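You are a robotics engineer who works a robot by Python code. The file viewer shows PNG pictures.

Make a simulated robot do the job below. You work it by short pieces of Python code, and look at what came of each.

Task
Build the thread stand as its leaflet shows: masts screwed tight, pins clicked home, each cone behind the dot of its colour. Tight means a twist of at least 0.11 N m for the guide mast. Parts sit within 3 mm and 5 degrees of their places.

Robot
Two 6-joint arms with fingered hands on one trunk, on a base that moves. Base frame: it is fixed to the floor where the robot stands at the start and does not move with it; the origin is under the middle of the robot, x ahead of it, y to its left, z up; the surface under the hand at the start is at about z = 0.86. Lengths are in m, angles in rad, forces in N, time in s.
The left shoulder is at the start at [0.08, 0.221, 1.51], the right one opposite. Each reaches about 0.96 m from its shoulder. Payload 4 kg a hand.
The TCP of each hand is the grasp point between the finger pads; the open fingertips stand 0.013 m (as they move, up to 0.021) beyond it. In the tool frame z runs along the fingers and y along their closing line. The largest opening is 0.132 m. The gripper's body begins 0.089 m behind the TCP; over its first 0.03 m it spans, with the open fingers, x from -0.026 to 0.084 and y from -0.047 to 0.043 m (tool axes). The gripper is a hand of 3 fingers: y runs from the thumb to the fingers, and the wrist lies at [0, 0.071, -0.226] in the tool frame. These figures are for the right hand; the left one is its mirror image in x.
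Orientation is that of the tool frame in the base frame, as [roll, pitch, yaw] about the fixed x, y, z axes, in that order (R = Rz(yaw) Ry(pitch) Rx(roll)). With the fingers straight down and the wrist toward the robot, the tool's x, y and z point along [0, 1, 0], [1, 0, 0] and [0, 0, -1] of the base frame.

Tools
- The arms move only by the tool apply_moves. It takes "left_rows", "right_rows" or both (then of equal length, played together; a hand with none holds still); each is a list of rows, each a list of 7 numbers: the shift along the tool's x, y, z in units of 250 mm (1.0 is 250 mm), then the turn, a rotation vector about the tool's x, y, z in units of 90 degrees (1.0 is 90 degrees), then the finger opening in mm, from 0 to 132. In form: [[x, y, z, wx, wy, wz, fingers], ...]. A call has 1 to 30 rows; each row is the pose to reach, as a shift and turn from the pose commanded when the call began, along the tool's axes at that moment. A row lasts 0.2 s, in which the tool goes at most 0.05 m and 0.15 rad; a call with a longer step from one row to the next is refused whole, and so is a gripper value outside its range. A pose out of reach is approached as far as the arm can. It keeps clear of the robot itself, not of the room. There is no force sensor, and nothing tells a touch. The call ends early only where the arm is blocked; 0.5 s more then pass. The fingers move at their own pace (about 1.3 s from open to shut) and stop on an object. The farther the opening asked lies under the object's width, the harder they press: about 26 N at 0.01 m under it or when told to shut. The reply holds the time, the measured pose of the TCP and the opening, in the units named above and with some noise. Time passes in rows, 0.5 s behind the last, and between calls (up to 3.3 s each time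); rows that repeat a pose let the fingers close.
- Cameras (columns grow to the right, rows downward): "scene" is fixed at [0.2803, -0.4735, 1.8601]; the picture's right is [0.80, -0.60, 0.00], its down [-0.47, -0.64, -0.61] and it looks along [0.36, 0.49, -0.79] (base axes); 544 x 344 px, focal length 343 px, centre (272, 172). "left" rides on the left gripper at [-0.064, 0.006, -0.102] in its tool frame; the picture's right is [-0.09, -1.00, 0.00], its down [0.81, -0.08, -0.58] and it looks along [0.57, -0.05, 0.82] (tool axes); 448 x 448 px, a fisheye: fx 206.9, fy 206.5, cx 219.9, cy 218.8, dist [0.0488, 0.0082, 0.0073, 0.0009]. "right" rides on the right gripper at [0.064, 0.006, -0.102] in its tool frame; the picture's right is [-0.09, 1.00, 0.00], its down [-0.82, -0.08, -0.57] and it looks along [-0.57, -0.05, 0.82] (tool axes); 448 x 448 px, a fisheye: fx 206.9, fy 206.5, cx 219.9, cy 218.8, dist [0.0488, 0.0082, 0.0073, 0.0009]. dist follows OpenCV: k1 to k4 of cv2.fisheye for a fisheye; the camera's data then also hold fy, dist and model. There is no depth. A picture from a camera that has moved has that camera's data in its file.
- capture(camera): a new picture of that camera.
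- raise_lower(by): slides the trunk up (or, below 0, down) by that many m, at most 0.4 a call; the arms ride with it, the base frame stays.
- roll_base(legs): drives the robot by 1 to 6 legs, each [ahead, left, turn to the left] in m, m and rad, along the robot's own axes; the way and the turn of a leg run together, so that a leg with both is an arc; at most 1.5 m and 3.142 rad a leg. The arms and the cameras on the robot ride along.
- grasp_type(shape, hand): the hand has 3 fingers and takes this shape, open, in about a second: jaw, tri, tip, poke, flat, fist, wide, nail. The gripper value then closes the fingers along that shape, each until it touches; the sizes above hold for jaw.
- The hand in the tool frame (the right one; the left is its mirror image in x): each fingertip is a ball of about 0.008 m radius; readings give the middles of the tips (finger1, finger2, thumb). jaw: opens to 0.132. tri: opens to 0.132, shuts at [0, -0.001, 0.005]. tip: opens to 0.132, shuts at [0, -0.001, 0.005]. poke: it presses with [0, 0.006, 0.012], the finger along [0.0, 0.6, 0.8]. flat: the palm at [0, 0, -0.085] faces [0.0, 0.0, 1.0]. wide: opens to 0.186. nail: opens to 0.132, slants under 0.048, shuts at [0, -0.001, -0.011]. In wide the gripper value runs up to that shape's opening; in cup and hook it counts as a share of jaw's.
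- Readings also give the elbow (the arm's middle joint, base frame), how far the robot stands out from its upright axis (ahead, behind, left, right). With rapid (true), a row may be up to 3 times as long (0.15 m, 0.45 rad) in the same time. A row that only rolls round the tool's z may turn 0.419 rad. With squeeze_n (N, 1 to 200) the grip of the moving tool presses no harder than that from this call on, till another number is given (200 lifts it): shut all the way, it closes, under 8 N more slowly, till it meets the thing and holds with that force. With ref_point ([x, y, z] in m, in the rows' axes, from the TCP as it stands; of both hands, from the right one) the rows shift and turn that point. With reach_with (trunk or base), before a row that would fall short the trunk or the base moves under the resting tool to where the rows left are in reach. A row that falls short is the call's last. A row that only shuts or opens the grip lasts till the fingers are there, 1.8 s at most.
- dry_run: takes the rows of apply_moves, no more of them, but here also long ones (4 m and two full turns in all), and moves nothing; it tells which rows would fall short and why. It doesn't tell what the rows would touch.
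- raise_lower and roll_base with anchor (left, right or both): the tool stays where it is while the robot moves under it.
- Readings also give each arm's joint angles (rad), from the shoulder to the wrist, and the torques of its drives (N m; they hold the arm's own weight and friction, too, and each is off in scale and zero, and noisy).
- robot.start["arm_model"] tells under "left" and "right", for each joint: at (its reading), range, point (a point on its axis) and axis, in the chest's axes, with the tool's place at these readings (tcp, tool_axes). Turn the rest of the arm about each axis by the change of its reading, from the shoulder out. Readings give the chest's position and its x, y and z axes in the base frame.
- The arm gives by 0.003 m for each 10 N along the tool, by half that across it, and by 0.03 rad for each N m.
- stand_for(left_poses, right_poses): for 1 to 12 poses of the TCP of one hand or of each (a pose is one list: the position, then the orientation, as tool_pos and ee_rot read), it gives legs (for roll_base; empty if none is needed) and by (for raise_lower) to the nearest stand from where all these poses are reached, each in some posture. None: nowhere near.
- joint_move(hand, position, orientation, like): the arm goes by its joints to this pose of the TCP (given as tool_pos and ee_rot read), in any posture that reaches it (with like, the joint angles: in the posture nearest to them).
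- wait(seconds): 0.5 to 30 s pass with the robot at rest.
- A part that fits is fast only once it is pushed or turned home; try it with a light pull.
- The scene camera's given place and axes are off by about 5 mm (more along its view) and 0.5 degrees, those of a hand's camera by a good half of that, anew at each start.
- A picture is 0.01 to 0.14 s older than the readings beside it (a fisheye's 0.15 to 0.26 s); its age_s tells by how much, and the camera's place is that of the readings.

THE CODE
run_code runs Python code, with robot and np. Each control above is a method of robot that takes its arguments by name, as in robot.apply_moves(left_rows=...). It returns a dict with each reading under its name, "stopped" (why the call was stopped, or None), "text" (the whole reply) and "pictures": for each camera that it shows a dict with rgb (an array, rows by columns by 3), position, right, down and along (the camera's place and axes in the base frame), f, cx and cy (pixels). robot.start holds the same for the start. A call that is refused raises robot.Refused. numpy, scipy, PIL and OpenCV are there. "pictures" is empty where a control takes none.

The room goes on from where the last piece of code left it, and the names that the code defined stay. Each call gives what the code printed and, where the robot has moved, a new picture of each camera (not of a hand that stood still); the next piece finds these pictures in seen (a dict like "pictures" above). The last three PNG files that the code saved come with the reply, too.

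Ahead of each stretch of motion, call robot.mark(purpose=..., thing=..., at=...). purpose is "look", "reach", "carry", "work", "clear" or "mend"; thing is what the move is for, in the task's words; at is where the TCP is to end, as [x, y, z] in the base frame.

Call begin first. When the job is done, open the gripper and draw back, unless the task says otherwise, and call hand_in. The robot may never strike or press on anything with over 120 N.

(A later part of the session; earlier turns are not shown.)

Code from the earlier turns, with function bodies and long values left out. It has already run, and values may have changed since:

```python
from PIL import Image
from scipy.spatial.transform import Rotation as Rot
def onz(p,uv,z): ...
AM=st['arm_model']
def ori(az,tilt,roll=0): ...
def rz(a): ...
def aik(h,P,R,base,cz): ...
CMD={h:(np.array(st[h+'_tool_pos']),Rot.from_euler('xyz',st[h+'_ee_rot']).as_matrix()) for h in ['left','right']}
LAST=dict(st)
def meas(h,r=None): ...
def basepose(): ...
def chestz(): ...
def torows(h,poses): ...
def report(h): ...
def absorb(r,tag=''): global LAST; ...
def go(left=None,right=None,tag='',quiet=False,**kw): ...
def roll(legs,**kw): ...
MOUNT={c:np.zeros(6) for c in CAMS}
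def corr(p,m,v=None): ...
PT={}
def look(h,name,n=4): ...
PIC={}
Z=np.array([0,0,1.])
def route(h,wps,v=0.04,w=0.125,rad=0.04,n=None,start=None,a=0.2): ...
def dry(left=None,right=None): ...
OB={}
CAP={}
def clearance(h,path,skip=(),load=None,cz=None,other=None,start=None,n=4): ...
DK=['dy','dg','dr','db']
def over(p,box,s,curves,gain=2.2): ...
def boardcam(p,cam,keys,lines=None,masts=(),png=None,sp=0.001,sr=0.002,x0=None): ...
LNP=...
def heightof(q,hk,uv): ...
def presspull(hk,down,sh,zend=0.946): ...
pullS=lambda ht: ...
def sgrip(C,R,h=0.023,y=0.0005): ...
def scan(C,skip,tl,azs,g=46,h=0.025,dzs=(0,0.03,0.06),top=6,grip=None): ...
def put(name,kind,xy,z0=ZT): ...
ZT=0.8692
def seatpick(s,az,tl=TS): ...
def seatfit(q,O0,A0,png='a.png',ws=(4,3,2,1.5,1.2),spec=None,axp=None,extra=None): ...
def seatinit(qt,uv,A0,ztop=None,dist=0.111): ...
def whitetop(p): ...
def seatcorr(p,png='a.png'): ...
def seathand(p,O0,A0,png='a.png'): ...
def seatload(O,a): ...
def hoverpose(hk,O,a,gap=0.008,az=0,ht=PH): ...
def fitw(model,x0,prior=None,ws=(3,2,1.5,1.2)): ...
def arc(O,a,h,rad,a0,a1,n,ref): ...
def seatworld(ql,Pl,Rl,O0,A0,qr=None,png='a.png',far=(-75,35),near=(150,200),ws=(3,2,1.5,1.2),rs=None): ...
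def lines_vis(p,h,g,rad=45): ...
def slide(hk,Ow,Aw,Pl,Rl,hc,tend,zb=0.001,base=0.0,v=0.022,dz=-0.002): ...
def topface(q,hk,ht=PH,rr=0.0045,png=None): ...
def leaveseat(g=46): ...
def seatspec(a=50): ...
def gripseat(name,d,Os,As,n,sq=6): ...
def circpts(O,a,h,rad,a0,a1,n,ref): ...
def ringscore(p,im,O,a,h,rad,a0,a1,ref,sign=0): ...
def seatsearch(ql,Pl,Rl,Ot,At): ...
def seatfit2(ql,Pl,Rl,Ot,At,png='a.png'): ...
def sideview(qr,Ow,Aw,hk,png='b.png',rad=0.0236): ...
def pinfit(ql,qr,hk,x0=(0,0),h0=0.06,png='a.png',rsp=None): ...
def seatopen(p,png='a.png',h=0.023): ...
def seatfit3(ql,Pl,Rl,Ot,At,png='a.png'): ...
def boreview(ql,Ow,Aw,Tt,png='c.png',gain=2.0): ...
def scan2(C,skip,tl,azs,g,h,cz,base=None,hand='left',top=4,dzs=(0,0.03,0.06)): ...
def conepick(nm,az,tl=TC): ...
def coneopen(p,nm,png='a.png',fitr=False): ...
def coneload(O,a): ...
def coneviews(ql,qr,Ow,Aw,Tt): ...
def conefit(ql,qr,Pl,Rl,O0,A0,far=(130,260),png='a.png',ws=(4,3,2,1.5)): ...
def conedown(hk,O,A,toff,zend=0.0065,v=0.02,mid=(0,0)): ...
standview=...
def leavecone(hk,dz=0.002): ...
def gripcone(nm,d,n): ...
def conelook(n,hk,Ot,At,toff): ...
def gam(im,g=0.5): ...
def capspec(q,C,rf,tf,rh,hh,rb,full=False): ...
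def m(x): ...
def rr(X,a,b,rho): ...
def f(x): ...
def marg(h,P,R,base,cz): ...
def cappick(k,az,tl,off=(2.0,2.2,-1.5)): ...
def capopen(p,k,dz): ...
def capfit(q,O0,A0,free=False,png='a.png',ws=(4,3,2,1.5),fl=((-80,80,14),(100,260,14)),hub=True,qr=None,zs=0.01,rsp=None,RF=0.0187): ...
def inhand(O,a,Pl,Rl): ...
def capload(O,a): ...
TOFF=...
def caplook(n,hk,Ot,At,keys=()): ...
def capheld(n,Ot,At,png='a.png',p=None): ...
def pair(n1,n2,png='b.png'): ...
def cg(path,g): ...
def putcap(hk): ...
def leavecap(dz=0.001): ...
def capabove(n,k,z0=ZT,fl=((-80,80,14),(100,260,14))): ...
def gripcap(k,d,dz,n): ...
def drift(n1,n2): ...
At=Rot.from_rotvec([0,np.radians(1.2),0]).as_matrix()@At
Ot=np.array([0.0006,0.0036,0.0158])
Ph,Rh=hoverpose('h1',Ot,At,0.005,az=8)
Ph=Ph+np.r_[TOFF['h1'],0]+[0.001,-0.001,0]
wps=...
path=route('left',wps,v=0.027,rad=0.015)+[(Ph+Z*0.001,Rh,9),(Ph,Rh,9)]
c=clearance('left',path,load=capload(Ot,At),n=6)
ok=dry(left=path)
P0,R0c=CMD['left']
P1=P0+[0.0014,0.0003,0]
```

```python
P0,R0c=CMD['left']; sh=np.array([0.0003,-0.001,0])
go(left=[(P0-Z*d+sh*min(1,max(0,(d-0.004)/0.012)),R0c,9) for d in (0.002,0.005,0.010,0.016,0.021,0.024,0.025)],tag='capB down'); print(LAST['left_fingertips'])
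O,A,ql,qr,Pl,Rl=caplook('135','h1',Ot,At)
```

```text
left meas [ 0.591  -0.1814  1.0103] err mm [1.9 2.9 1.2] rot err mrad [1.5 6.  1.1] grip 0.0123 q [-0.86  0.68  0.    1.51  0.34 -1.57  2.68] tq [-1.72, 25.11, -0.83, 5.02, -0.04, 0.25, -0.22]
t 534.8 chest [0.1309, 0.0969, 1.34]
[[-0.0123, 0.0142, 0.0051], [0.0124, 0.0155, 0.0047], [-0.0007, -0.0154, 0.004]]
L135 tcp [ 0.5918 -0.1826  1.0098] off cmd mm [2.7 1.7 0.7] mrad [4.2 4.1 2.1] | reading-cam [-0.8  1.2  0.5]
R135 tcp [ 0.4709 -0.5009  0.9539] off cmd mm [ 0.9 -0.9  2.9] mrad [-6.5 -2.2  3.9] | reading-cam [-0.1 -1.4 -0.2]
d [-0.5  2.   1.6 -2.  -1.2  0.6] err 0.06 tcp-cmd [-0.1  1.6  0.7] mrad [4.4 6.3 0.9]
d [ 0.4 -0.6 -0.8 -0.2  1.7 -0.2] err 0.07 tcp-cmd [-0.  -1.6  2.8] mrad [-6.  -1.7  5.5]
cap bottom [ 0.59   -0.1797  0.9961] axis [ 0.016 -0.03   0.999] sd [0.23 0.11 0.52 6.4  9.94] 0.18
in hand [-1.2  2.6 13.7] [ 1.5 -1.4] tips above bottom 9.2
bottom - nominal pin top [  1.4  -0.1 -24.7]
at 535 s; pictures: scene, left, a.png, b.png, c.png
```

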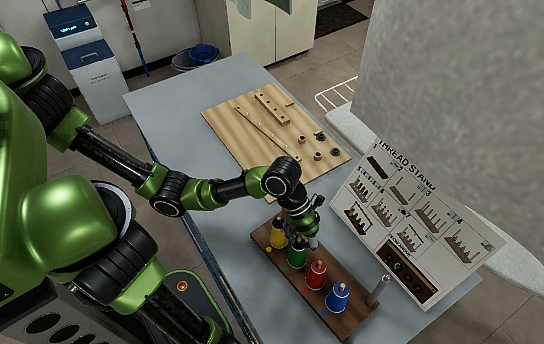

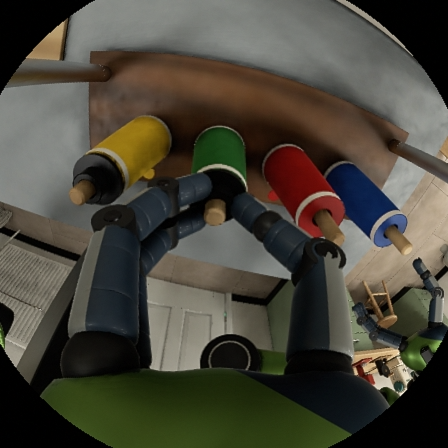

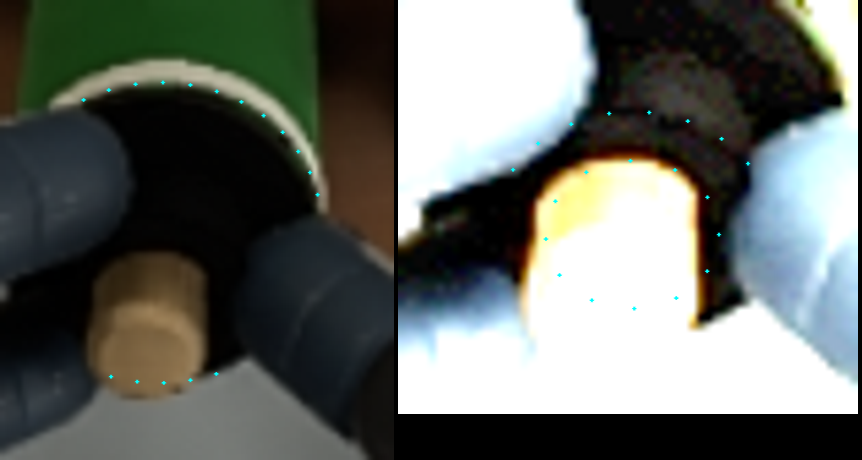

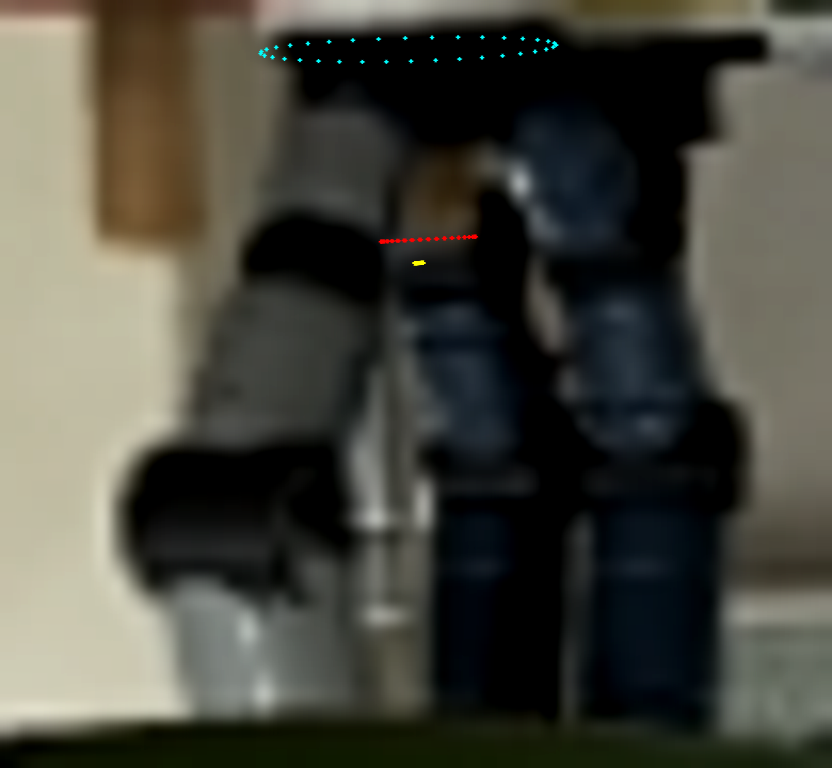

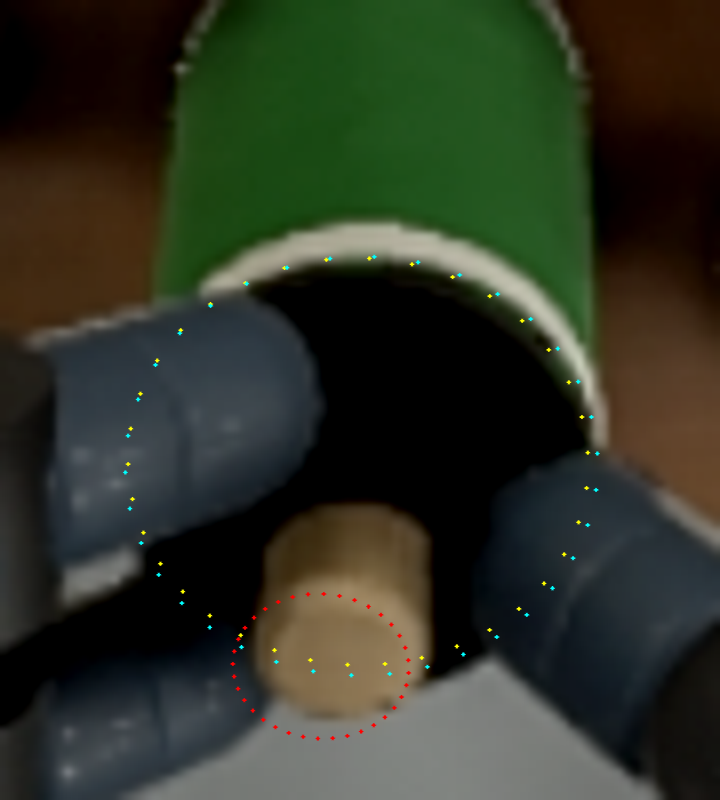

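```python
putcap('h1'); B2=(0.116,0.238,np.radians(-35)); cz=chestz()
_bp=basepose
def withbase(b,f):
    global basepose
    basepose=lambda: b
    try: return f()
    finally: basepose=_bp
for k in 'CD': print(k,withbase(B2,lambda: scan2(CAP[k],('cap'+k,'table'),0,range(-30,91,5),32,0.0115,cz,base=B2,top=20)))
print(OB['rest2'],OB['cup1'],OB['cup2'])
Hv=(np.array([0.90,0.15,0.965]),ori(45,0))
for t in np.linspace(0,1,6):
    b=tuple(np.array(_bp())*(1-t)+np.array(B2)*t); a_=marg('left',*Hv,b,cz); r_=marg('right',*CMD['right'],b,cz); print(round(t,1),round(a_[0]),a_[1].round(2),round(r_[0]),r_[1].round(2),aik('right',*CMD['right'],b,cz)[2].round(2))
for hk in ('h2','h3'): print(hk,[(az,round(marg('left',np.r_[PT[hk][:2],1.045],ori(az,0),B2,cz)[0]),round(marg('left',np.r_[PT[hk][:2],1.008],ori(az,0),B2,cz)[0])) for az in (-30,-15,0,8,15)])
for P_ in ([0.62,0.05,1.0],[0.66,0.08,0.94],[0.59,0.0,1.04],[0.585,-0.08,1.055]): print(P_,[(az,round(marg('left',np.array(P_),ori(az,0),B2,cz)[0])) for az in (-15,0,8,15,25)])
```

```text
C 90:rest2 5 q7=-2.7 m=31 | 85:rest2 3 q7=-2.8 m=33 | 60:rest2 -8 q7=2.9 m=33 | 55:rest2 -8 q7=2.7 m=31 | 50:rest2 -8 q7=2.6 m=29 | 45:rest2 -8 q7=2.5 m=26 | 40:rest2 -8 q7=2.4 m=23 | 35:rest2 -8 q7=2.3 m=20 | 30:rest2 -8 q7=2.2 m=16 | 25:rest2 -8 q7=2.1 m=11 | 20:rest2 -8 q7=2.0 m=7
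D 40:cup2 14 q7=2.5 m=4 | 75:cup2 14 q7=-2.9 m=11 | 45:cup2 13 q7=2.6 m=7 | 80:cup2 12 q7=-2.8 m=9 | 50:cup2 11 q7=2.7 m=9 | 85:cup2 11 q7=-2.6 m=7 | 55:cup2 11 q7=2.9 m=10 | 90:cup2 11 q7=-2.5 m=5
[(np.float64(1.0185429805154596), np.float64(0.18362209191285506), 0.006, 0.869, 0.883), (np.float64(1.0132697832391377), np.float64(0.18351657808550065), 0.006, 0.869, 0.883), (np.float64(1.007996585962816), np.float64(0.1834110642581462), 0.006, 0.869, 0.883), (np.float64(1.0027233886864944), np.float64(0.1833055504307918), 0.006, 0.869, 0.883), (np.float64(0.9974501914101725), np.float64(0.1832000366034374), 0.006, 0.869, 0.883), (np.float64(0.9921769941338507), np.float64(0.18309452277608299), 0.006, 0.869, 0.883), (np.float64(0.986903796857529), np.float64(0.18298900894872855), 0.006, 0.869, 0.883), (np.float64(0.9816305995812072), np.float64(0.18288349512137414), 0.006, 0.869, 0.883)] [(0.9208, 0.1868, 0.015, 0.869, 0.888)] [(0.9135, 0.088, 0.015, 0.869, 0.888)]
0.0 52 [-0.19  0.88  0.    0.98  0.39 -1.27  2.54] 39 [ 1.22  0.36  0.    1.78  0.81 -1.81  2.77] [ 0.27 -0.28  1.  ]
0.2 71 [-0.1   0.81  0.    1.11  0.36 -1.32  2.6 ] 47 [ 1.06  0.43  0.    1.68  0.78 -1.76  2.76] [ 0.25 -0.28  1.01]
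0.4 72 [-0.    0.75  0.    1.22  0.34 -1.36  2.64] 50 [ 0.9   0.51  0.    1.54  0.76 -1.7   2.75] [ 0.24 -0.27  1.03]
0.6 65 [ 0.09  0.7   0.    1.31  0.33 -1.39  2.68] 56 [ 0.74  0.61  0.    1.38  0.75 -1.63  2.72] [ 0.23 -0.27  1.05]
0.8 60 [ 0.2   0.66  0.    1.39  0.31 -1.42  2.7 ] 65 [ 0.6   0.73  0.    1.16  0.74 -1.54  2.68] [ 0.21 -0.27  1.08]
1.0 55 [ 0.3   0.63  0.    1.45  0.3  -1.44  2.73] 38 [ 0.46  0.88  0.    0.87  0.74 -1.43  2.6 ] [ 0.21 -0.26  1.13]
h2 [(-30, 63, 58), (-15, 77, 72), (0, 53, 57), (8, 26, 29), (15, 3, 4)]
h3 [(-30, -9, -13), (-15, 5, 1), (0, 15, 10), (8, 18, 14), (15, 0, 2)]
[0.62, 0.05, 1.0] [(-15, 5), (0, 24), (8, 32), (15, 39), (25, 23)]
[0.66, 0.08, 0.94] [(-15, 22), (0, 46), (8, 57), (15, 66), (25, 50)]
[0.59, 0.0, 1.04] [(-15, 1), (0, 16), (8, 22), (15, 25), (25, 1)]
[0.585, -0.08, 1.055] [(-15, 20), (0, 33), (8, 31), (15, 13), (25, -12)]
at 535 s; pictures: none, as the robot has not moved
```

```python
def fk(h,q,base,cz):
    a=AM[h]; P=np.array(a['tcp'],float); R=np.array(a['tool_axes'],float).T if True else None
    for i in range(6,-1,-1):
        ax=np.array(a['axis'][i],float); n=np.linalg.norm(ax)
        if n<1e-6: continue
        D=Rot.from_rotvec(ax/n*(q[i]-a['at'][i])).as_matrix(); pt=np.array(a['point'][i]); P=pt+D@(P-pt); R=D@R
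    Rb=rz(base[2]); return np.array([base[0],base[1],cz])+Rb@P,Rb@R
q_=LAST['left_joint angles']; P_,R_=fk('left',q_,basepose(),cz); print(P_.round(3),meas('left')[0],np.round(R_-meas('left')[1],2).tolist())
for k,azs in (('C',range(90,125,5)),('D',range(70,110,5))): print(k,withbase(B2,lambda: scan2(CAP[k],('cap'+k,'table'),0,azs,30,0.0115,cz,base=B2,top=20)),'\n  closed',withbase(B2,lambda: scan2(CAP[k],('cap'+k,'table'),0,azs,14,0.0115,cz,base=B2,top=20)))
for hk in ('h2','h3'): print(hk,[(az,round(marg('left',np.r_[PT[hk][:2],1.045],ori(az,0),B2,cz)[0]),round(marg('left',np.r_[PT[hk][:2],1.008],ori(az,0),B2,cz)[0]),float(marg('left',np.r_[PT[hk][:2],1.008],ori(az,0),B2,cz)[1][6].round(2))) for az in (30,35,40,50,60,75,90)])
for P_ in ([0.66,0.08,0.94],[0.62,0.05,1.0],[0.58,0.0,1.04],[0.585,-0.08,1.055]): print(P_,[(az,round(marg('left',np.array(P_),ori(az,0),B2,cz)[0])) for az in (40,50,60,75,90)])
```

```text
[ 0.587 -0.178  1.014] [ 0.591  -0.1814  1.0103] [[0.0, -0.0, 0.01], [-0.0, -0.0, 0.0], [-0.01, -0.0, 0.0]]
C 100:rest2 8 q7=-2.5 m=26 | 95:rest2 7 q7=-2.6 m=29 | 105:rest2 6 q7=-2.4 m=23 | 90:rest2 5 q7=-2.7 m=31 | 110:rest2 4 q7=-2.3 m=20 | 115:rest2 1 q7=-2.2 m=16 | 120:rest2 -1 q7=-2.1 m=11 
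  closed 110:rest2 6 q7=-2.3 m=20 | 105:rest2 6 q7=-2.4 m=23 | 115:rest2 5 q7=-2.2 m=16 | 100:rest2 4 q7=-2.5 m=26 | 120:rest2 3 q7=-2.1 m=11 | 95:rest2 3 q7=-2.6 m=29 | 90:rest2 1 q7=-2.7 m=31
D 75:cup2 14 q7=-2.9 m=11 | 80:cup2 13 q7=-2.8 m=9 | 85:cup2 12 q7=-2.6 m=7 | 90:cup2 12 q7=-2.5 m=5 
  closed 75:cup2 22 q7=-2.9 m=11 | 80:cup2 21 q7=-2.8 m=9 | 85:cup2 20 q7=-2.6 m=7 | 90:cup2 19 q7=-2.5 m=5
h2 [(30, -8, -7, -3.04), (35, 9, 11, -2.95), (40, 25, 28, -2.86), (50, 58, 63, -2.69), (60, 80, 75, -2.52), (75, 66, 62, -2.27), (90, 50, 45, -2.02)]
h3 [(30, 5, 8, -2.96), (35, 18, 14, -2.86), (40, 17, 12, -2.75), (50, 11, 7, -2.53), (60, 4, 0, -2.26), (75, -10, -14, -2.0), (90, -27, -31, -1.78)]
[0.66, 0.08, 0.94] [(40, 4), (50, -27), (60, 3), (75, 49), (90, 60)]
[0.62, 0.05, 1.0] [(40, -17), (50, -12), (60, 15), (75, 37), (90, 21)]
[0.58, 0.0, 1.04] [(40, -19), (50, 5), (60, 24), (75, 13), (90, -2)]
[0.585, -0.08, 1.055] [(40, -6), (50, 19), (60, 35), (75, 23), (90, 6)]
at 535 s; pictures: none, as the robot has not moved
```

```python
B2=(0.117,0.225,np.radians(-36)); Hv=(np.array([0.73,0.15,1.0]),ori(24,0))
print([round(marg('left',*Hv,tuple(np.array(_bp())*(1-t)+np.array(B2)*t),cz)[0]) for t in (0,0.5,1)],round(marg('right',*CMD['right'],B2,cz)[0]))
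lv,lv2=leavecap(0.0005); P0,R0c=CMD['left']
wps=[(P0+[0,0.004,0.045],R0c,34),(np.array([0.582,-0.06,1.055]),ori(13,3),32),(np.array([0.585,0.015,1.04]),ori(17,4),32),(np.array([0.66,0.11,1.01]),ori(22,2),32),(*Hv,32)]
r2=lv2+route('left',wps,start=lv2[-1],v=0.038,rad=0.02)
c=clearance('left',r2,skip=('capon1',),n=7,start=lv[-1]); ok=dry(left=r2)
b=np.array(basepose()); th=B2[2]-b[2]; dw=rz(-b[2]-th/2)@np.r_[np.array(B2[:2])-b[:2],0]/np.sinc(th/2/np.pi); leg=[float(dw[0]),float(dw[1]),float(th)]; print(leg)
if ok and c>0.003:
    robot.mark(purpose='clear',thing='cap on its pin',at=[float(v) for v in Hv[0]]); go(left=lv,tag='capB set',quiet=True); go(left=r2,tag='off the board')
    robot.mark(purpose='reach',thing='third cap (base turned for reach)',at=[float(CAP['C'][0]),float(CAP['C'][1]),0.886])
    r_=roll([leg],anchor='both'); print(r_['text'][:300]); print(LAST['chest position'])
```

```text
[46, 39, 33] 47
left gaps mm [('cone1', 6, 0), ('p2', 8, 0), ('p1', 20, 0), ('p3', 21, 6), ('cone2', 25, 0), ('mast1', 27, 9), ('capon0', 28, 0)]
left rows 16 bad 0 max step [0.036  0.0333]
['every row is in reach']
[-0.05010194069437021, 0.11432108442747146, -0.6263185307179586]
left meas [0.7313 0.1533 0.999 ] err mm [ 1.3  3.3 -1. ] rot err mrad [ 0.6  2.5 -1.3] grip 0.0317 q [-0.2   0.52  0.    1.77  0.57 -1.79  2.46] tq [-1.0, 23.57, -0.65, 6.4, -0.04, 0.42, -0.3]
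t 539.9 chest [0.1299, 0.098, 1.34]
stopped None base [ 0.1117  0.2248 -0.632 ] t 545.6
left meas [0.731  0.1543 0.9985] err mm [ 1.   4.3 -1.5] rot err mrad [ 0.7  2.5 -7.3] grip 0.0317 q [ 0.3   0.32  0.    2.09  0.52 -1.86  2.61] tq [-1.07, 18.34, -0.64, 5.61, -0.05, 0.33, -0.27]
right meas [ 0.4689 -0.5018  0.9534] err mm [-1.1 -1.8  2.4] rot err mrad [-1.7 -3.8 -1.1] grip 0.1125 q [ 0.42  0.84  0.    0.97  0.73 -1.45  2.64] tq [-1.31, 30.92, 2.44, 5.56, 0.29, -0.12, -0.07]
clock: 545.6
left_tool_pos: [0.731, 0.1543, 0.9985]
left_ee_rot: [3.14, -0.002, -2.73]
left_grip_width: 0.0317
left_shape: jaw
left_fingertips: [[-0.0122, 0.0238, 0.0042], [0.0118, 0.0234, 0.0049], [-0.0002, -0.0255, 0.0056]]
left_joint angles: [0.302, 0.321, 0.0, 2.089, 0.517, -1.855, 2.606]
left_j
[0.1192, 0.2215, 1.3392]
at 546 s; pictures: scene, left
```

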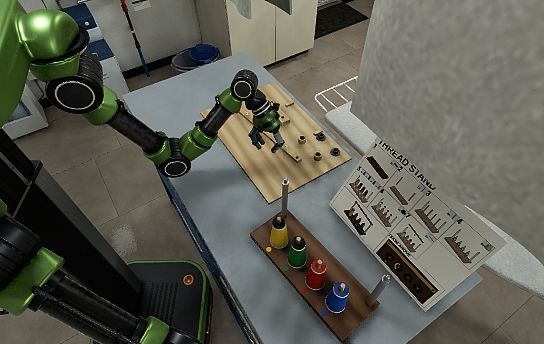

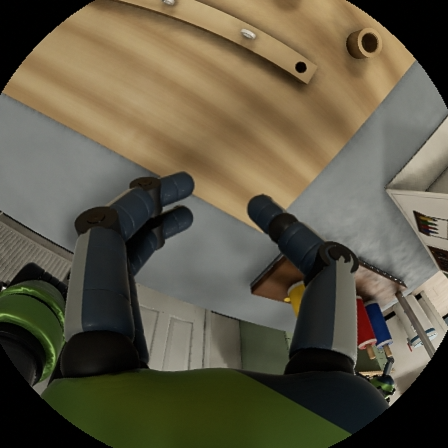

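```python
b=basepose(); cz=chestz(); PA,RA=cappick('C',102,0,off=(1.5,3.0,-2.0)); PHv=PA+[-0.004,-0.002,0.05]
q0=np.array(LAST['left_joint angles']); q1=aik('left',PHv,RA,b,cz)[0]; print(q0,q1.round(2),marg('left',PA,RA,b,cz)[0])
jp=[(*fk('left',q0+(q1-q0)*t,b,cz),32) for t in np.linspace(0,1,25)]
print(np.array([p_[0] for p_ in jp[::3]]).round(3).tolist()); clearance('left',jp,n=8)
print(robot.dry_run(left_rows=torows('left',[(PHv,RA,32)]))['text'][:700] if False else '')
Rp=look('right','R136',4); qr,Pr,Rr=boardcam(Rp,'right',DK,LNP,sp=0.004,sr=0.008); standview(qr,cones=[])
```

```text
[ 0.302  0.321  0.     2.089  0.517 -1.855  2.606] [ 0.29  0.85  0.    0.96 -0.37 -1.21 -2.56] 32.06821056081699
[[0.719, 0.158, 1.001], [0.819, 0.174, 1.003], [0.907, 0.168, 1.026], [0.97, 0.139, 1.051], [1.002, 0.096, 1.061], [1.006, 0.06, 1.043], [0.993, 0.052, 1.003], [0.98, 0.086, 0.961], [0.981, 0.152, 0.942]]
left gaps mm [('capC', 44, 24), ('table', 48, 0), ('cup1', 49, 24), ('rest2', 50, 24), ('cup2', 54, 23), ('capD', 59, 23), ('leaflet', 75, 17), ('bar', 92, 23)]

R136 tcp [ 0.4681 -0.5005  0.9533] off cmd mm [-1.9 -0.5  2.3] mrad [-3.8 -3.2 -1.9] | reading-cam [ 0.8 -1.3  0.1]
d [ 0.7 -0.7 -1.2 -1.4 -0.9  0. ] err 0.08 tcp-cmd [-3.  -1.4  2.5] mrad [-2.7 -4.1 -2.7]
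at 546 s; pictures: b.png
```

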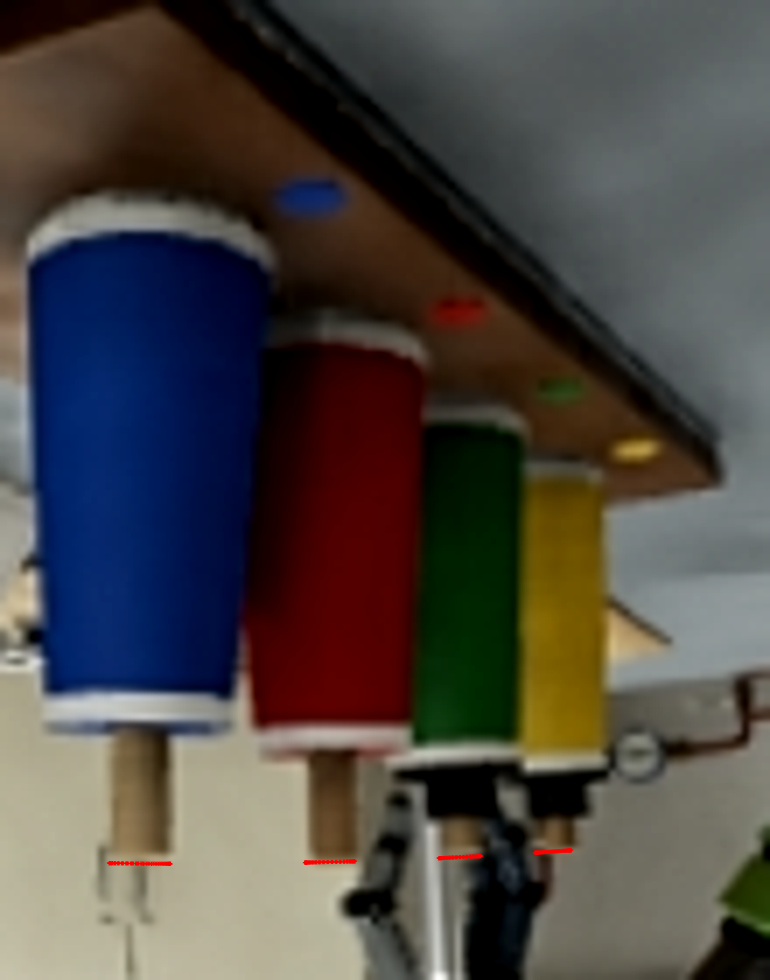

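```python
PHv=PA+[-0.02,0.02,0.075]; q1=aik('left',PHv,RA,b,cz)[0]
jp=[(*fk('left',q0+(q1-q0)*t,b,cz),32) for t in np.linspace(0,1,25)]; c=clearance('left',jp,n=5)
r_=robot.joint_move(hand='left',position=[float(v) for v in PHv],orientation=[float(v) for v in Rot.from_matrix(RA).as_euler('xyz')],like=[float(v) for v in q1]); absorb(r_,'roll over'); CMD['left']=(PHv.copy(),RA.copy()); print(r_['stopped']); report('left'); print(LAST['clock'],LAST['chest position'])
p=look('left','L137',8); P,R=p['tcp']; q=corr(p,MOUNT['left'],np.zeros(6)); Oc,_=capfit(q,CAP['C'],Z,RF=0.019,hub=False,zs=0.001,fl=((50,80,4),(-80,-50,4),(100,260,14)))
```

```text
left gaps mm [('table', 48, 0), ('cup1', 66, 24), ('capC', 70, 24), ('rest2', 71, 24), ('cup2', 76, 22)]
None
left meas [0.969  0.1739 0.9634] err mm [-0.8  0.8  0.7] rot err mrad [-3.4 -3.4  3.4] grip 0.0317 q [ 0.31  0.76  0.    1.2  -0.34 -1.35 -2.64] tq [-1.57, 29.26, -0.83, 6.98, -0.67, 0.25, -0.27]
552.5 [0.1198, 0.2206, 1.341]
L137 tcp [0.9717 0.1719 0.9623] off cmd mm [ 1.9 -1.2 -0.4] mrad [-2.6 -2.   3.5] | reading-cam [-2.7  2.   1.1]
cap bottom [0.9944 0.1565 0.8687] axis [0. 0. 1.] sd [  0.19   0.35   0.67 200.   200.  ] 0.05
at 552 s; pictures: scene, left, a.png
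```

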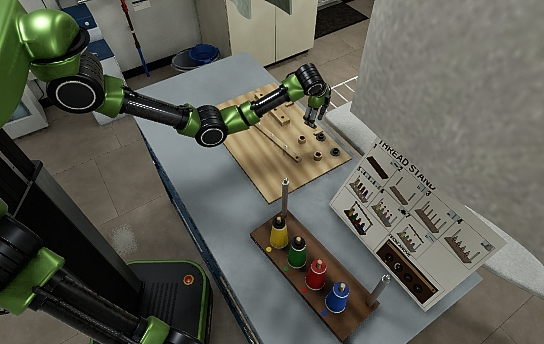

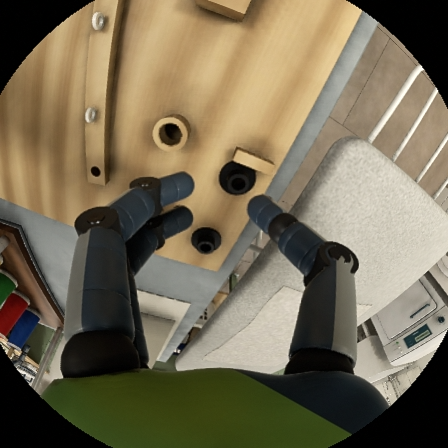

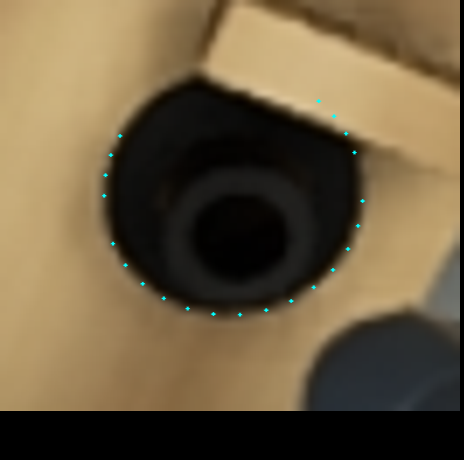

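```python
Image.fromarray(over(q,(205,135,290,205),12,[],1.0)).save('a.png')
for z in (0.880,0.883,0.886): print(z,((onz(q,np.array([[233.3,160.5],[272.3,174.3],[238.5,148.5],[276.5,164]]),z)-Oc)*1000).round(1)[:,:2].tolist())
q76=corr(PIC['L76'],MOUNT['left'],np.zeros(6)); Image.fromarray(over(q76,(170,15,240,75),12,[],1.0)).save('b.png')
```

```text
0.88 [[-11.4, 19.8], [29.6, 18.7], [-10.7, 32.4], [29.0, 29.9]]
0.883 [[-12.0, 20.8], [28.4, 19.6], [-11.3, 33.1], [27.9, 30.7]]
0.886 [[-12.5, 21.7], [27.2, 20.6], [-11.8, 33.8], [26.7, 31.5]]
at 552 s; pictures: a.png, b.png
```

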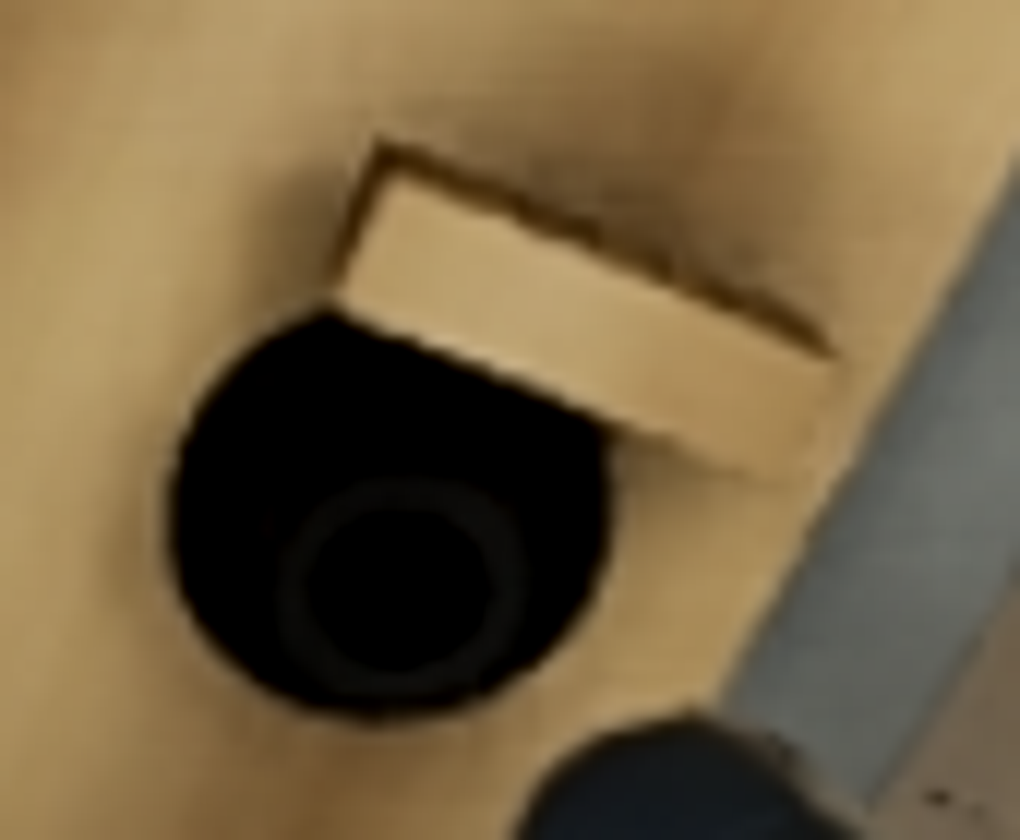

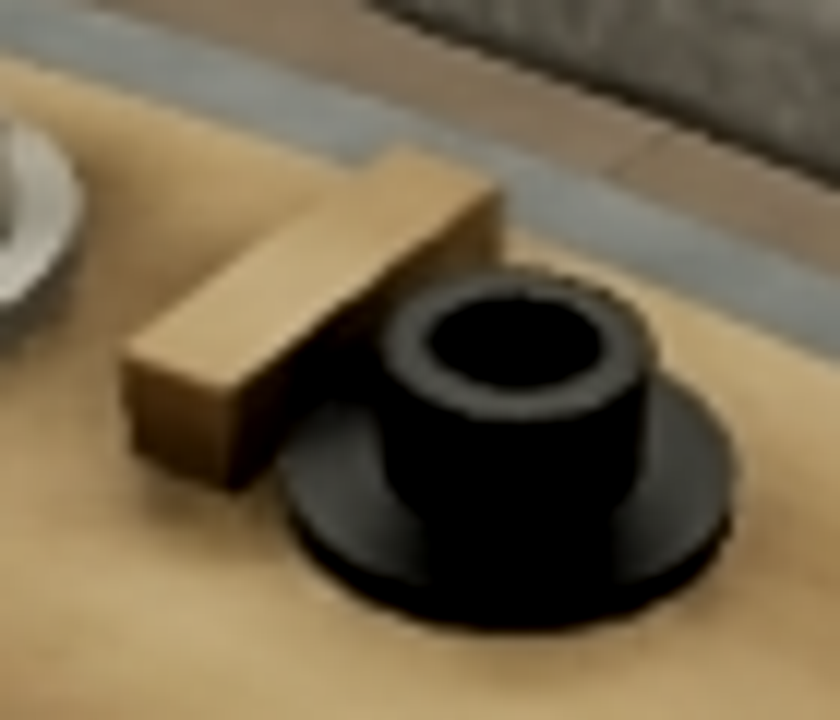

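```python
CAP['C']=np.r_[Oc[:2],ZT]; PA,RA=cappick('C',102,0,off=(1.8,0.0,-1.0)); PA=PA+RA@np.array([0,-0.002,0])*1.0
path=route('left',[(PA+Z*0.035,RA,32),(PA+Z*0.016,RA,32)],v=0.025,rad=0.01)+[(PA+Z*0.011,RA,32),(PA+Z*0.010,RA,32)]
c=clearance('left',path,n=5)
if dry(left=path):
    go(left=path,tag='to capC'); d,zr,Oc=capabove('138','C',fl=((55,80,4),(100,260,14)))
```

```text
left gaps mm [('capC', 8, 5), ('rest2', 10, 5), ('table', 15, 5), ('cup1', 25, 5), ('cup2', 45, 5)]
left rows 6 bad 0 max step [0.0201 0.    ]
['every row is in reach']
left meas [0.9933 0.1572 0.8963] err mm [-0.3  0.5 -0.4] rot err mrad [-3.4 -3.4  3.4] grip 0.0317 q [ 0.3   0.83  0.    0.89 -0.38 -1.12 -2.53] tq [-1.32, 30.86, -0.86, 6.62, -0.7, 0.42, -0.21]
t 554.0 chest [0.1198, 0.2206, 1.341]
L138 tcp [0.9943 0.1555 0.8952] off cmd mm [ 0.8 -1.2 -1.5] mrad [-3.2 -0.1  2.5] | reading-cam [-1.   1.7  1.1]
cap bottom [0.9936 0.1572 0.8678] axis [0. 0. 1.] sd [  0.1    0.37   0.55 200.   200.  ] 0.07
shift [  0.3   1.9 -11.7] z by reading -10.5
at 554 s; pictures: scene, left, a.png
```

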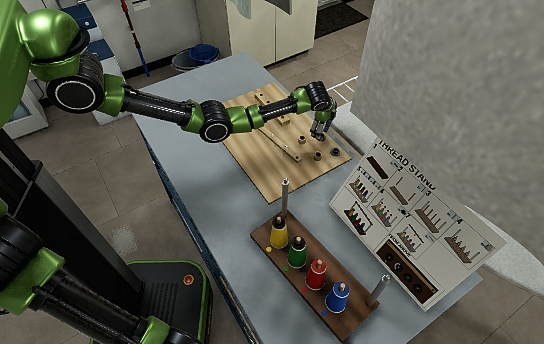

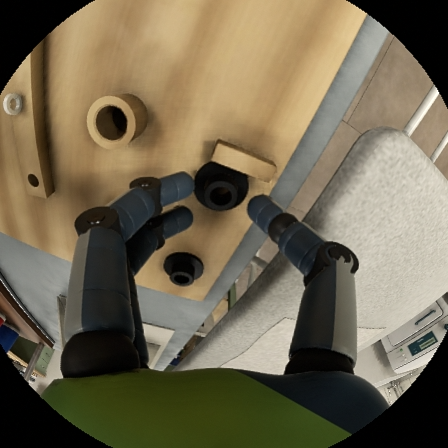

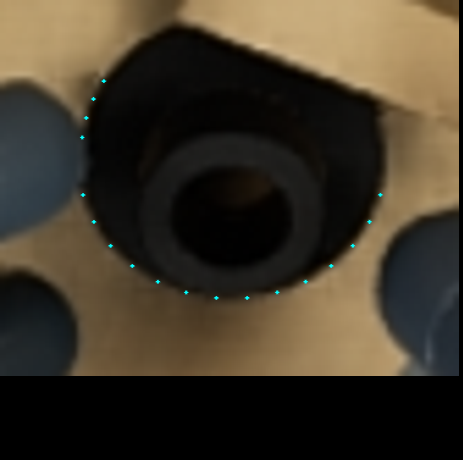

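```python
def gripcap(k,d,dz,n,z0=ZT):
    P0,R0c=CMD['left']; P1=P0+[d[0],d[1],dz]
    go(left=[(P1-Z*dz*0.55,R0c,31),(P1+Z*0.0015,R0c,30),(P1,R0c,30)],tag='down cap'+k,quiet=True)
    e=z0+0.0168-meas('left')[0][2]; print('z left to go',round(e*1000,1))
    if abs(e)>0.0007: P1=P1+Z*np.clip(e*1.1,-0.0025,0.002); pre=[(P1,R0c,30)]
    else: pre=[]
    go(left=pre+[(P1,R0c,9),(P1,R0c,9)],tag='grip cap'+k,squeeze_n=5); print(LAST['left_fingertips'])
    Ot,At=capheld(n,np.array([0,0.0015,0.015]),np.array([0,0,-1.])); return Ot,PIC['L'+n]['tcp'][1].T@Z
Ot,At=gripcap('C',[0.0003,0.001],-0.0108,'139'); pair('L123','L139')
```

```text
z left to go 0.6
left meas [0.9946 0.1571 0.8859] err mm [ 0.7 -0.6  0. ] rot err mrad [-3.4 -3.4  3.4] grip 0.0152 q [ 0.3   0.83  0.    0.86 -0.38 -1.09 -2.52] tq [-1.01, 30.77, -0.86, 6.4, -0.55, 0.26, -0.26]
t 556.0 chest [0.1196, 0.2205, 1.3411]
[[-0.0113, 0.0184, 0.006], [0.0122, 0.017, 0.0049], [-0.0002, -0.018, 0.0044]]
L139 tcp [0.9948 0.1567 0.8843] off cmd mm [ 0.9 -1.  -1.6] mrad [-2.5 -1.6  4.2] | reading-cam [-0.2  0.4  1.6]
cap bottom [0.9937 0.1583 0.8702] axis [-0.032  0.034  0.999] sd [0.15 0.29 0.51 9.86 5.42] 0.11
in hand [-1.9  0.8 14. ] [2.2 1.3] tips above bottom 9.4
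at 556 s; pictures: scene, left, a.png, b.png
```

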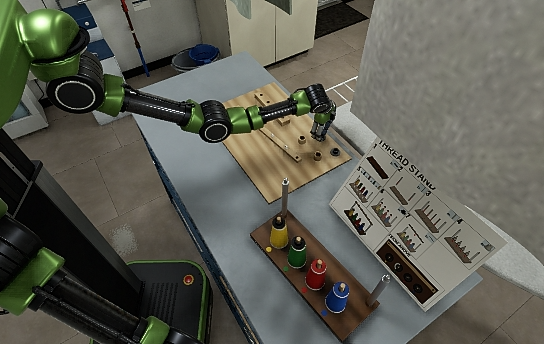

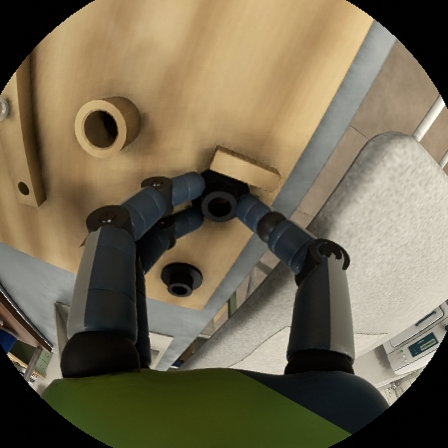

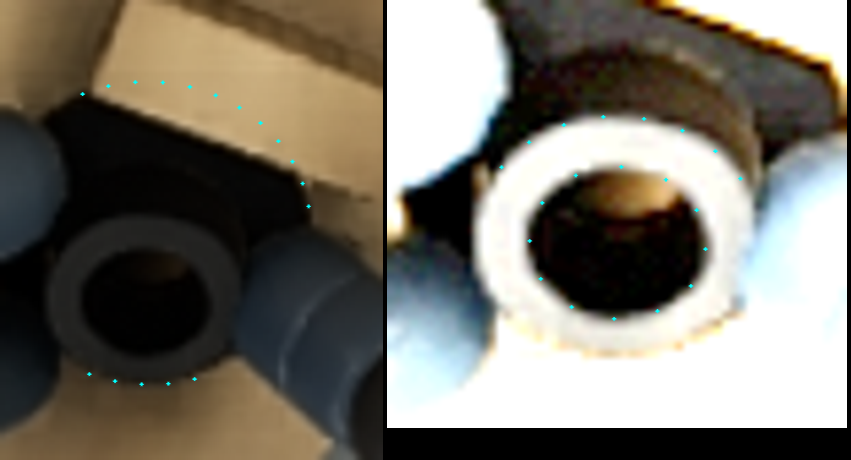

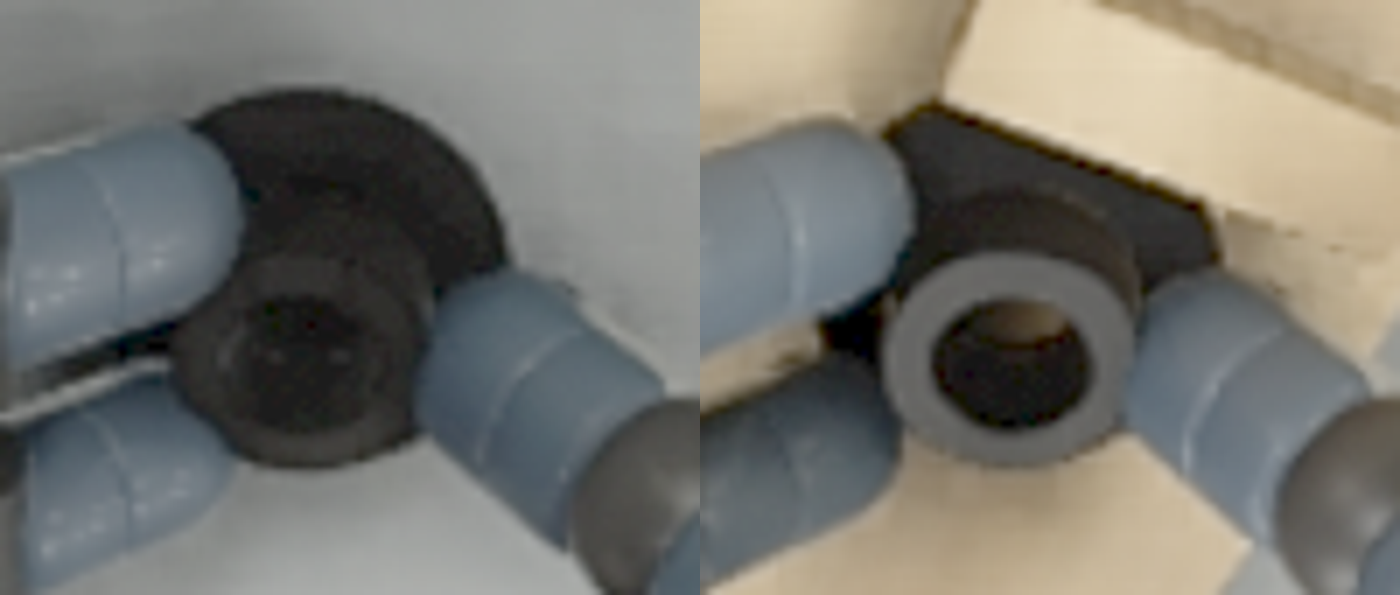

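```python
P0,R0c=CMD['left']; go(left=[(P0,R0c,9)],tag='grip capC settle'); print(LAST['left_fingertips'])
Ot,_=capheld('140',Ot,At); pair('L139','L140')
```

```text
left meas [0.9947 0.1571 0.8857] err mm [ 0.8 -0.6 -0.2] rot err mrad [-3.6 -2.4  3.4] grip 0.0157 q [ 0.3   0.83  0.    0.86 -0.38 -1.09 -2.52] tq [-0.93, 29.84, -1.03, 6.92, -0.58, 0.3, -0.29]
t 556.3 chest [0.1197, 0.2205, 1.341]
[[-0.0113, 0.0184, 0.006], [0.0122, 0.017, 0.0049], [0.0, -0.0172, 0.0037]]
L140 tcp [0.9949 0.1567 0.8841] off cmd mm [ 1.  -1.  -1.8] mrad [-2.5 -1.5  4.2] | reading-cam [-0.2  0.4  1.6]
cap bottom [0.9936 0.1589 0.8706] axis [-0.018  0.031  0.999] sd [0.15 0.29 0.5  9.95 5.63] 0.15
in hand [-2.5  0.8 13.4] [1.8 0.6] tips above bottom 8.9
at 556 s; pictures: scene, a.png, b.png
```

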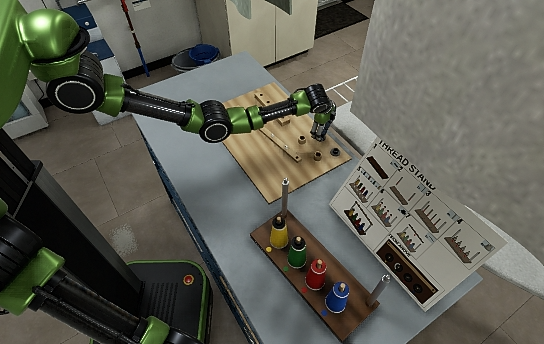

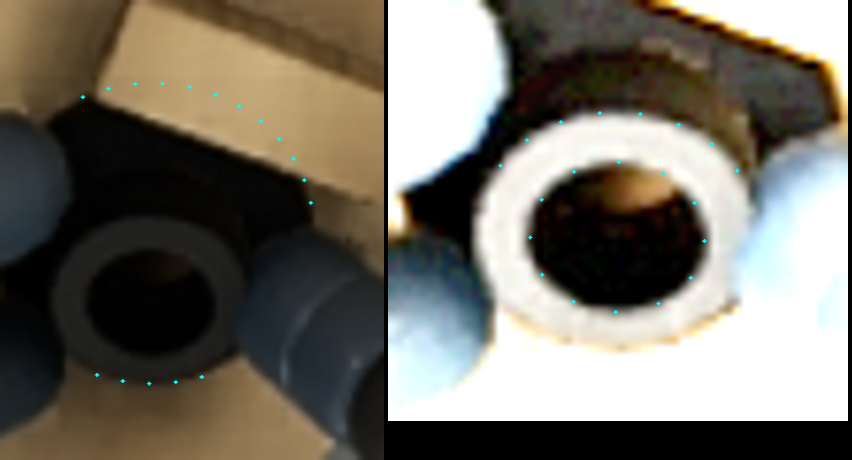

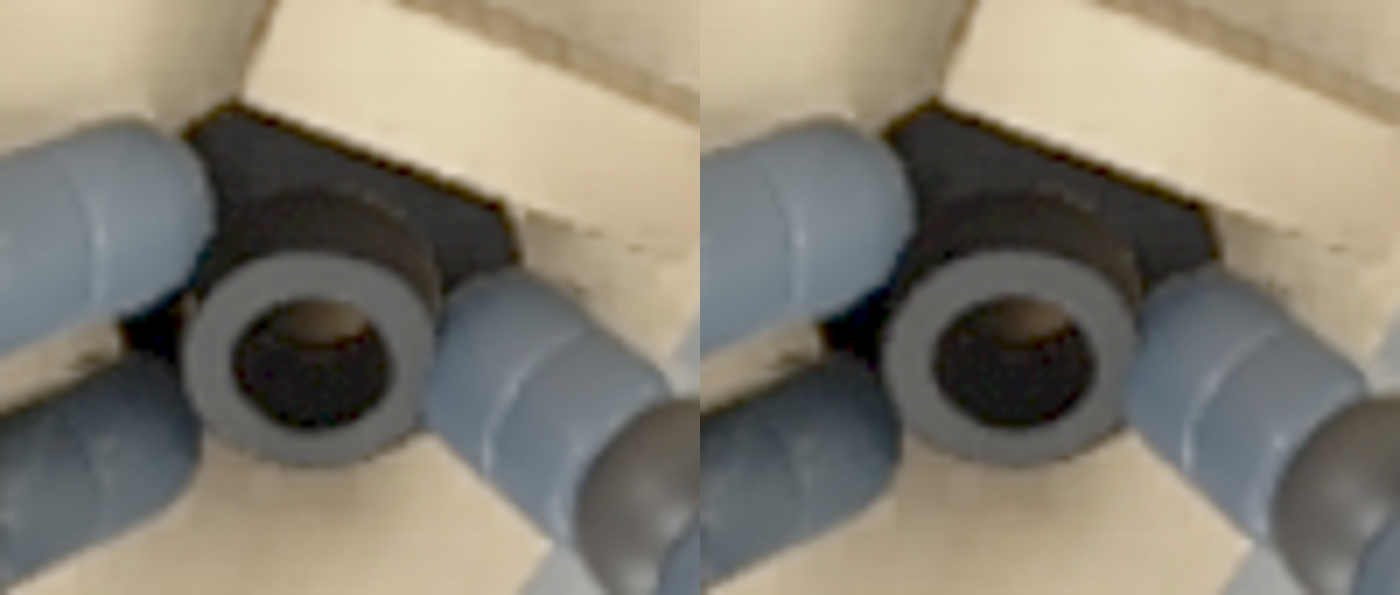

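```python
P0,R0c=CMD['left']; P1=P0+Z*0.0018; go(left=[(P1,R0c,9),(P1,R0c,9)],tag='capC fingers free'); print(LAST['left_fingertips'])
Ot,_=capheld('141',np.array([0,0.0015,0.015]),At); pair('L140','L141')
```

```text
left meas [0.9938 0.1573 0.8867] err mm [-0.1 -0.4 -1. ] rot err mrad [-3.4 -3.4  3.4] grip 0.0156 q [ 0.3   0.82  0.    0.86 -0.38 -1.09 -2.52] tq [-0.39, 30.61, -1.14, 7.14, -0.54, 0.27, -0.29]
t 557.1 chest [0.1199, 0.2205, 1.341]
[[-0.0113, 0.0184, 0.006], [0.0122, 0.017, 0.0049], [0.0, -0.0172, 0.0037]]
L141 tcp [0.9937 0.1569 0.8855] off cmd mm [-0.2 -0.8 -2.2] mrad [-1.2 -2.3  2.6] | reading-cam [0.1 0.4 1.2]
cap bottom [0.9927 0.1573 0.8696] axis [-0.025  0.053  0.998] sd [ 0.18  0.35  0.62 11.    5.79] 0.21
in hand [-0.6  0.9 15.9] [3.2 0.7] tips above bottom 11.4
at 557 s; pictures: scene, a.png, b.png
```

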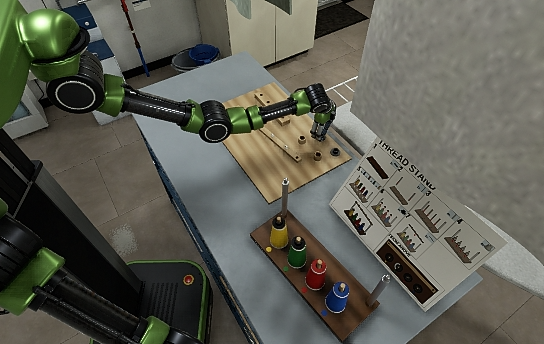

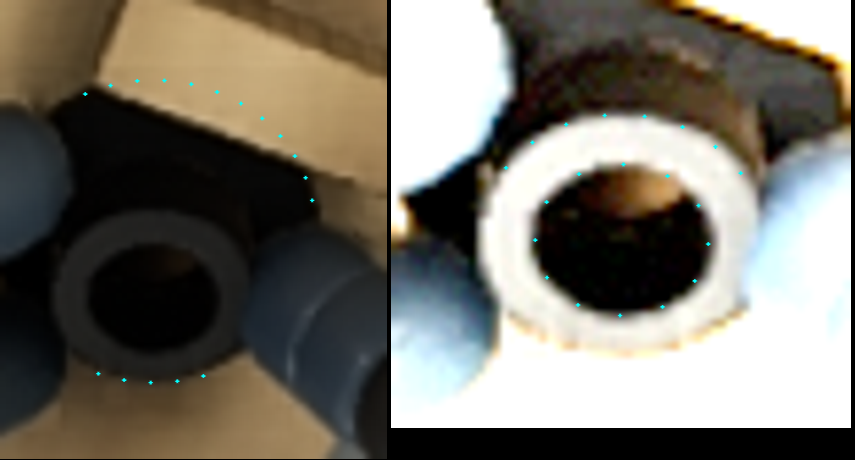

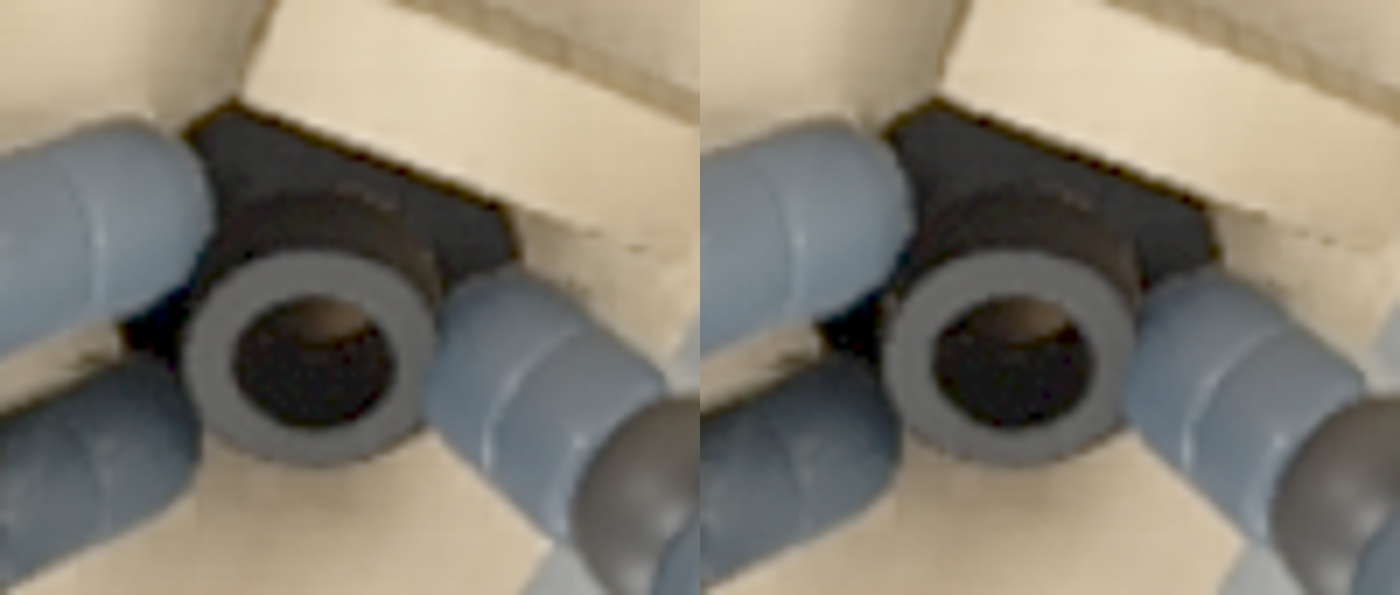

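```python
P0,R0c=CMD['left']; P1=P0+Z*0.0013
robot.mark(purpose='mend',thing='grip on third cap',at=[float(v) for v in P1])
go(left=[(P1,R0c,24),(P1,R0c,24),(P1,R0c,9),(P1,R0c,9),(P1,R0c,9)],tag='capC regrip',squeeze_n=5); print(LAST['left_fingertips'])
Ot,_=capheld('142',np.array([0,0.0015,0.0155]),At); pair('L130','L142')
```

```text
left meas [0.9943 0.157  0.8883] err mm [ 0.4 -0.7 -0.7] rot err mrad [-3.4 -3.4  3.4] grip 0.0169 q [ 0.3   0.82  0.    0.87 -0.38 -1.1  -2.52] tq [-0.71, 30.38, -0.86, 6.87, -0.74, 0.29, -0.26]
t 558.1 chest [0.1199, 0.2204, 1.341]
[[-0.0113, 0.0184, 0.006], [0.0122, 0.017, 0.0049], [0.0001, -0.018, 0.0038]]
L142 tcp [0.995  0.1572 0.8886] off cmd mm [ 1.1 -0.5 -0.4] mrad [-4.2 -1.1  4.6] | reading-cam [-0.7 -0.2 -0.3]
cap bottom [0.9938 0.159  0.8742] axis [-0.049  0.041  0.998] sd [0.14 0.27 0.47 9.94 5.37] 0.15
in hand [-2.   0.8 14.4] [2.6 2.2] tips above bottom 9.7
at 558 s; pictures: scene, a.png, b.png
```

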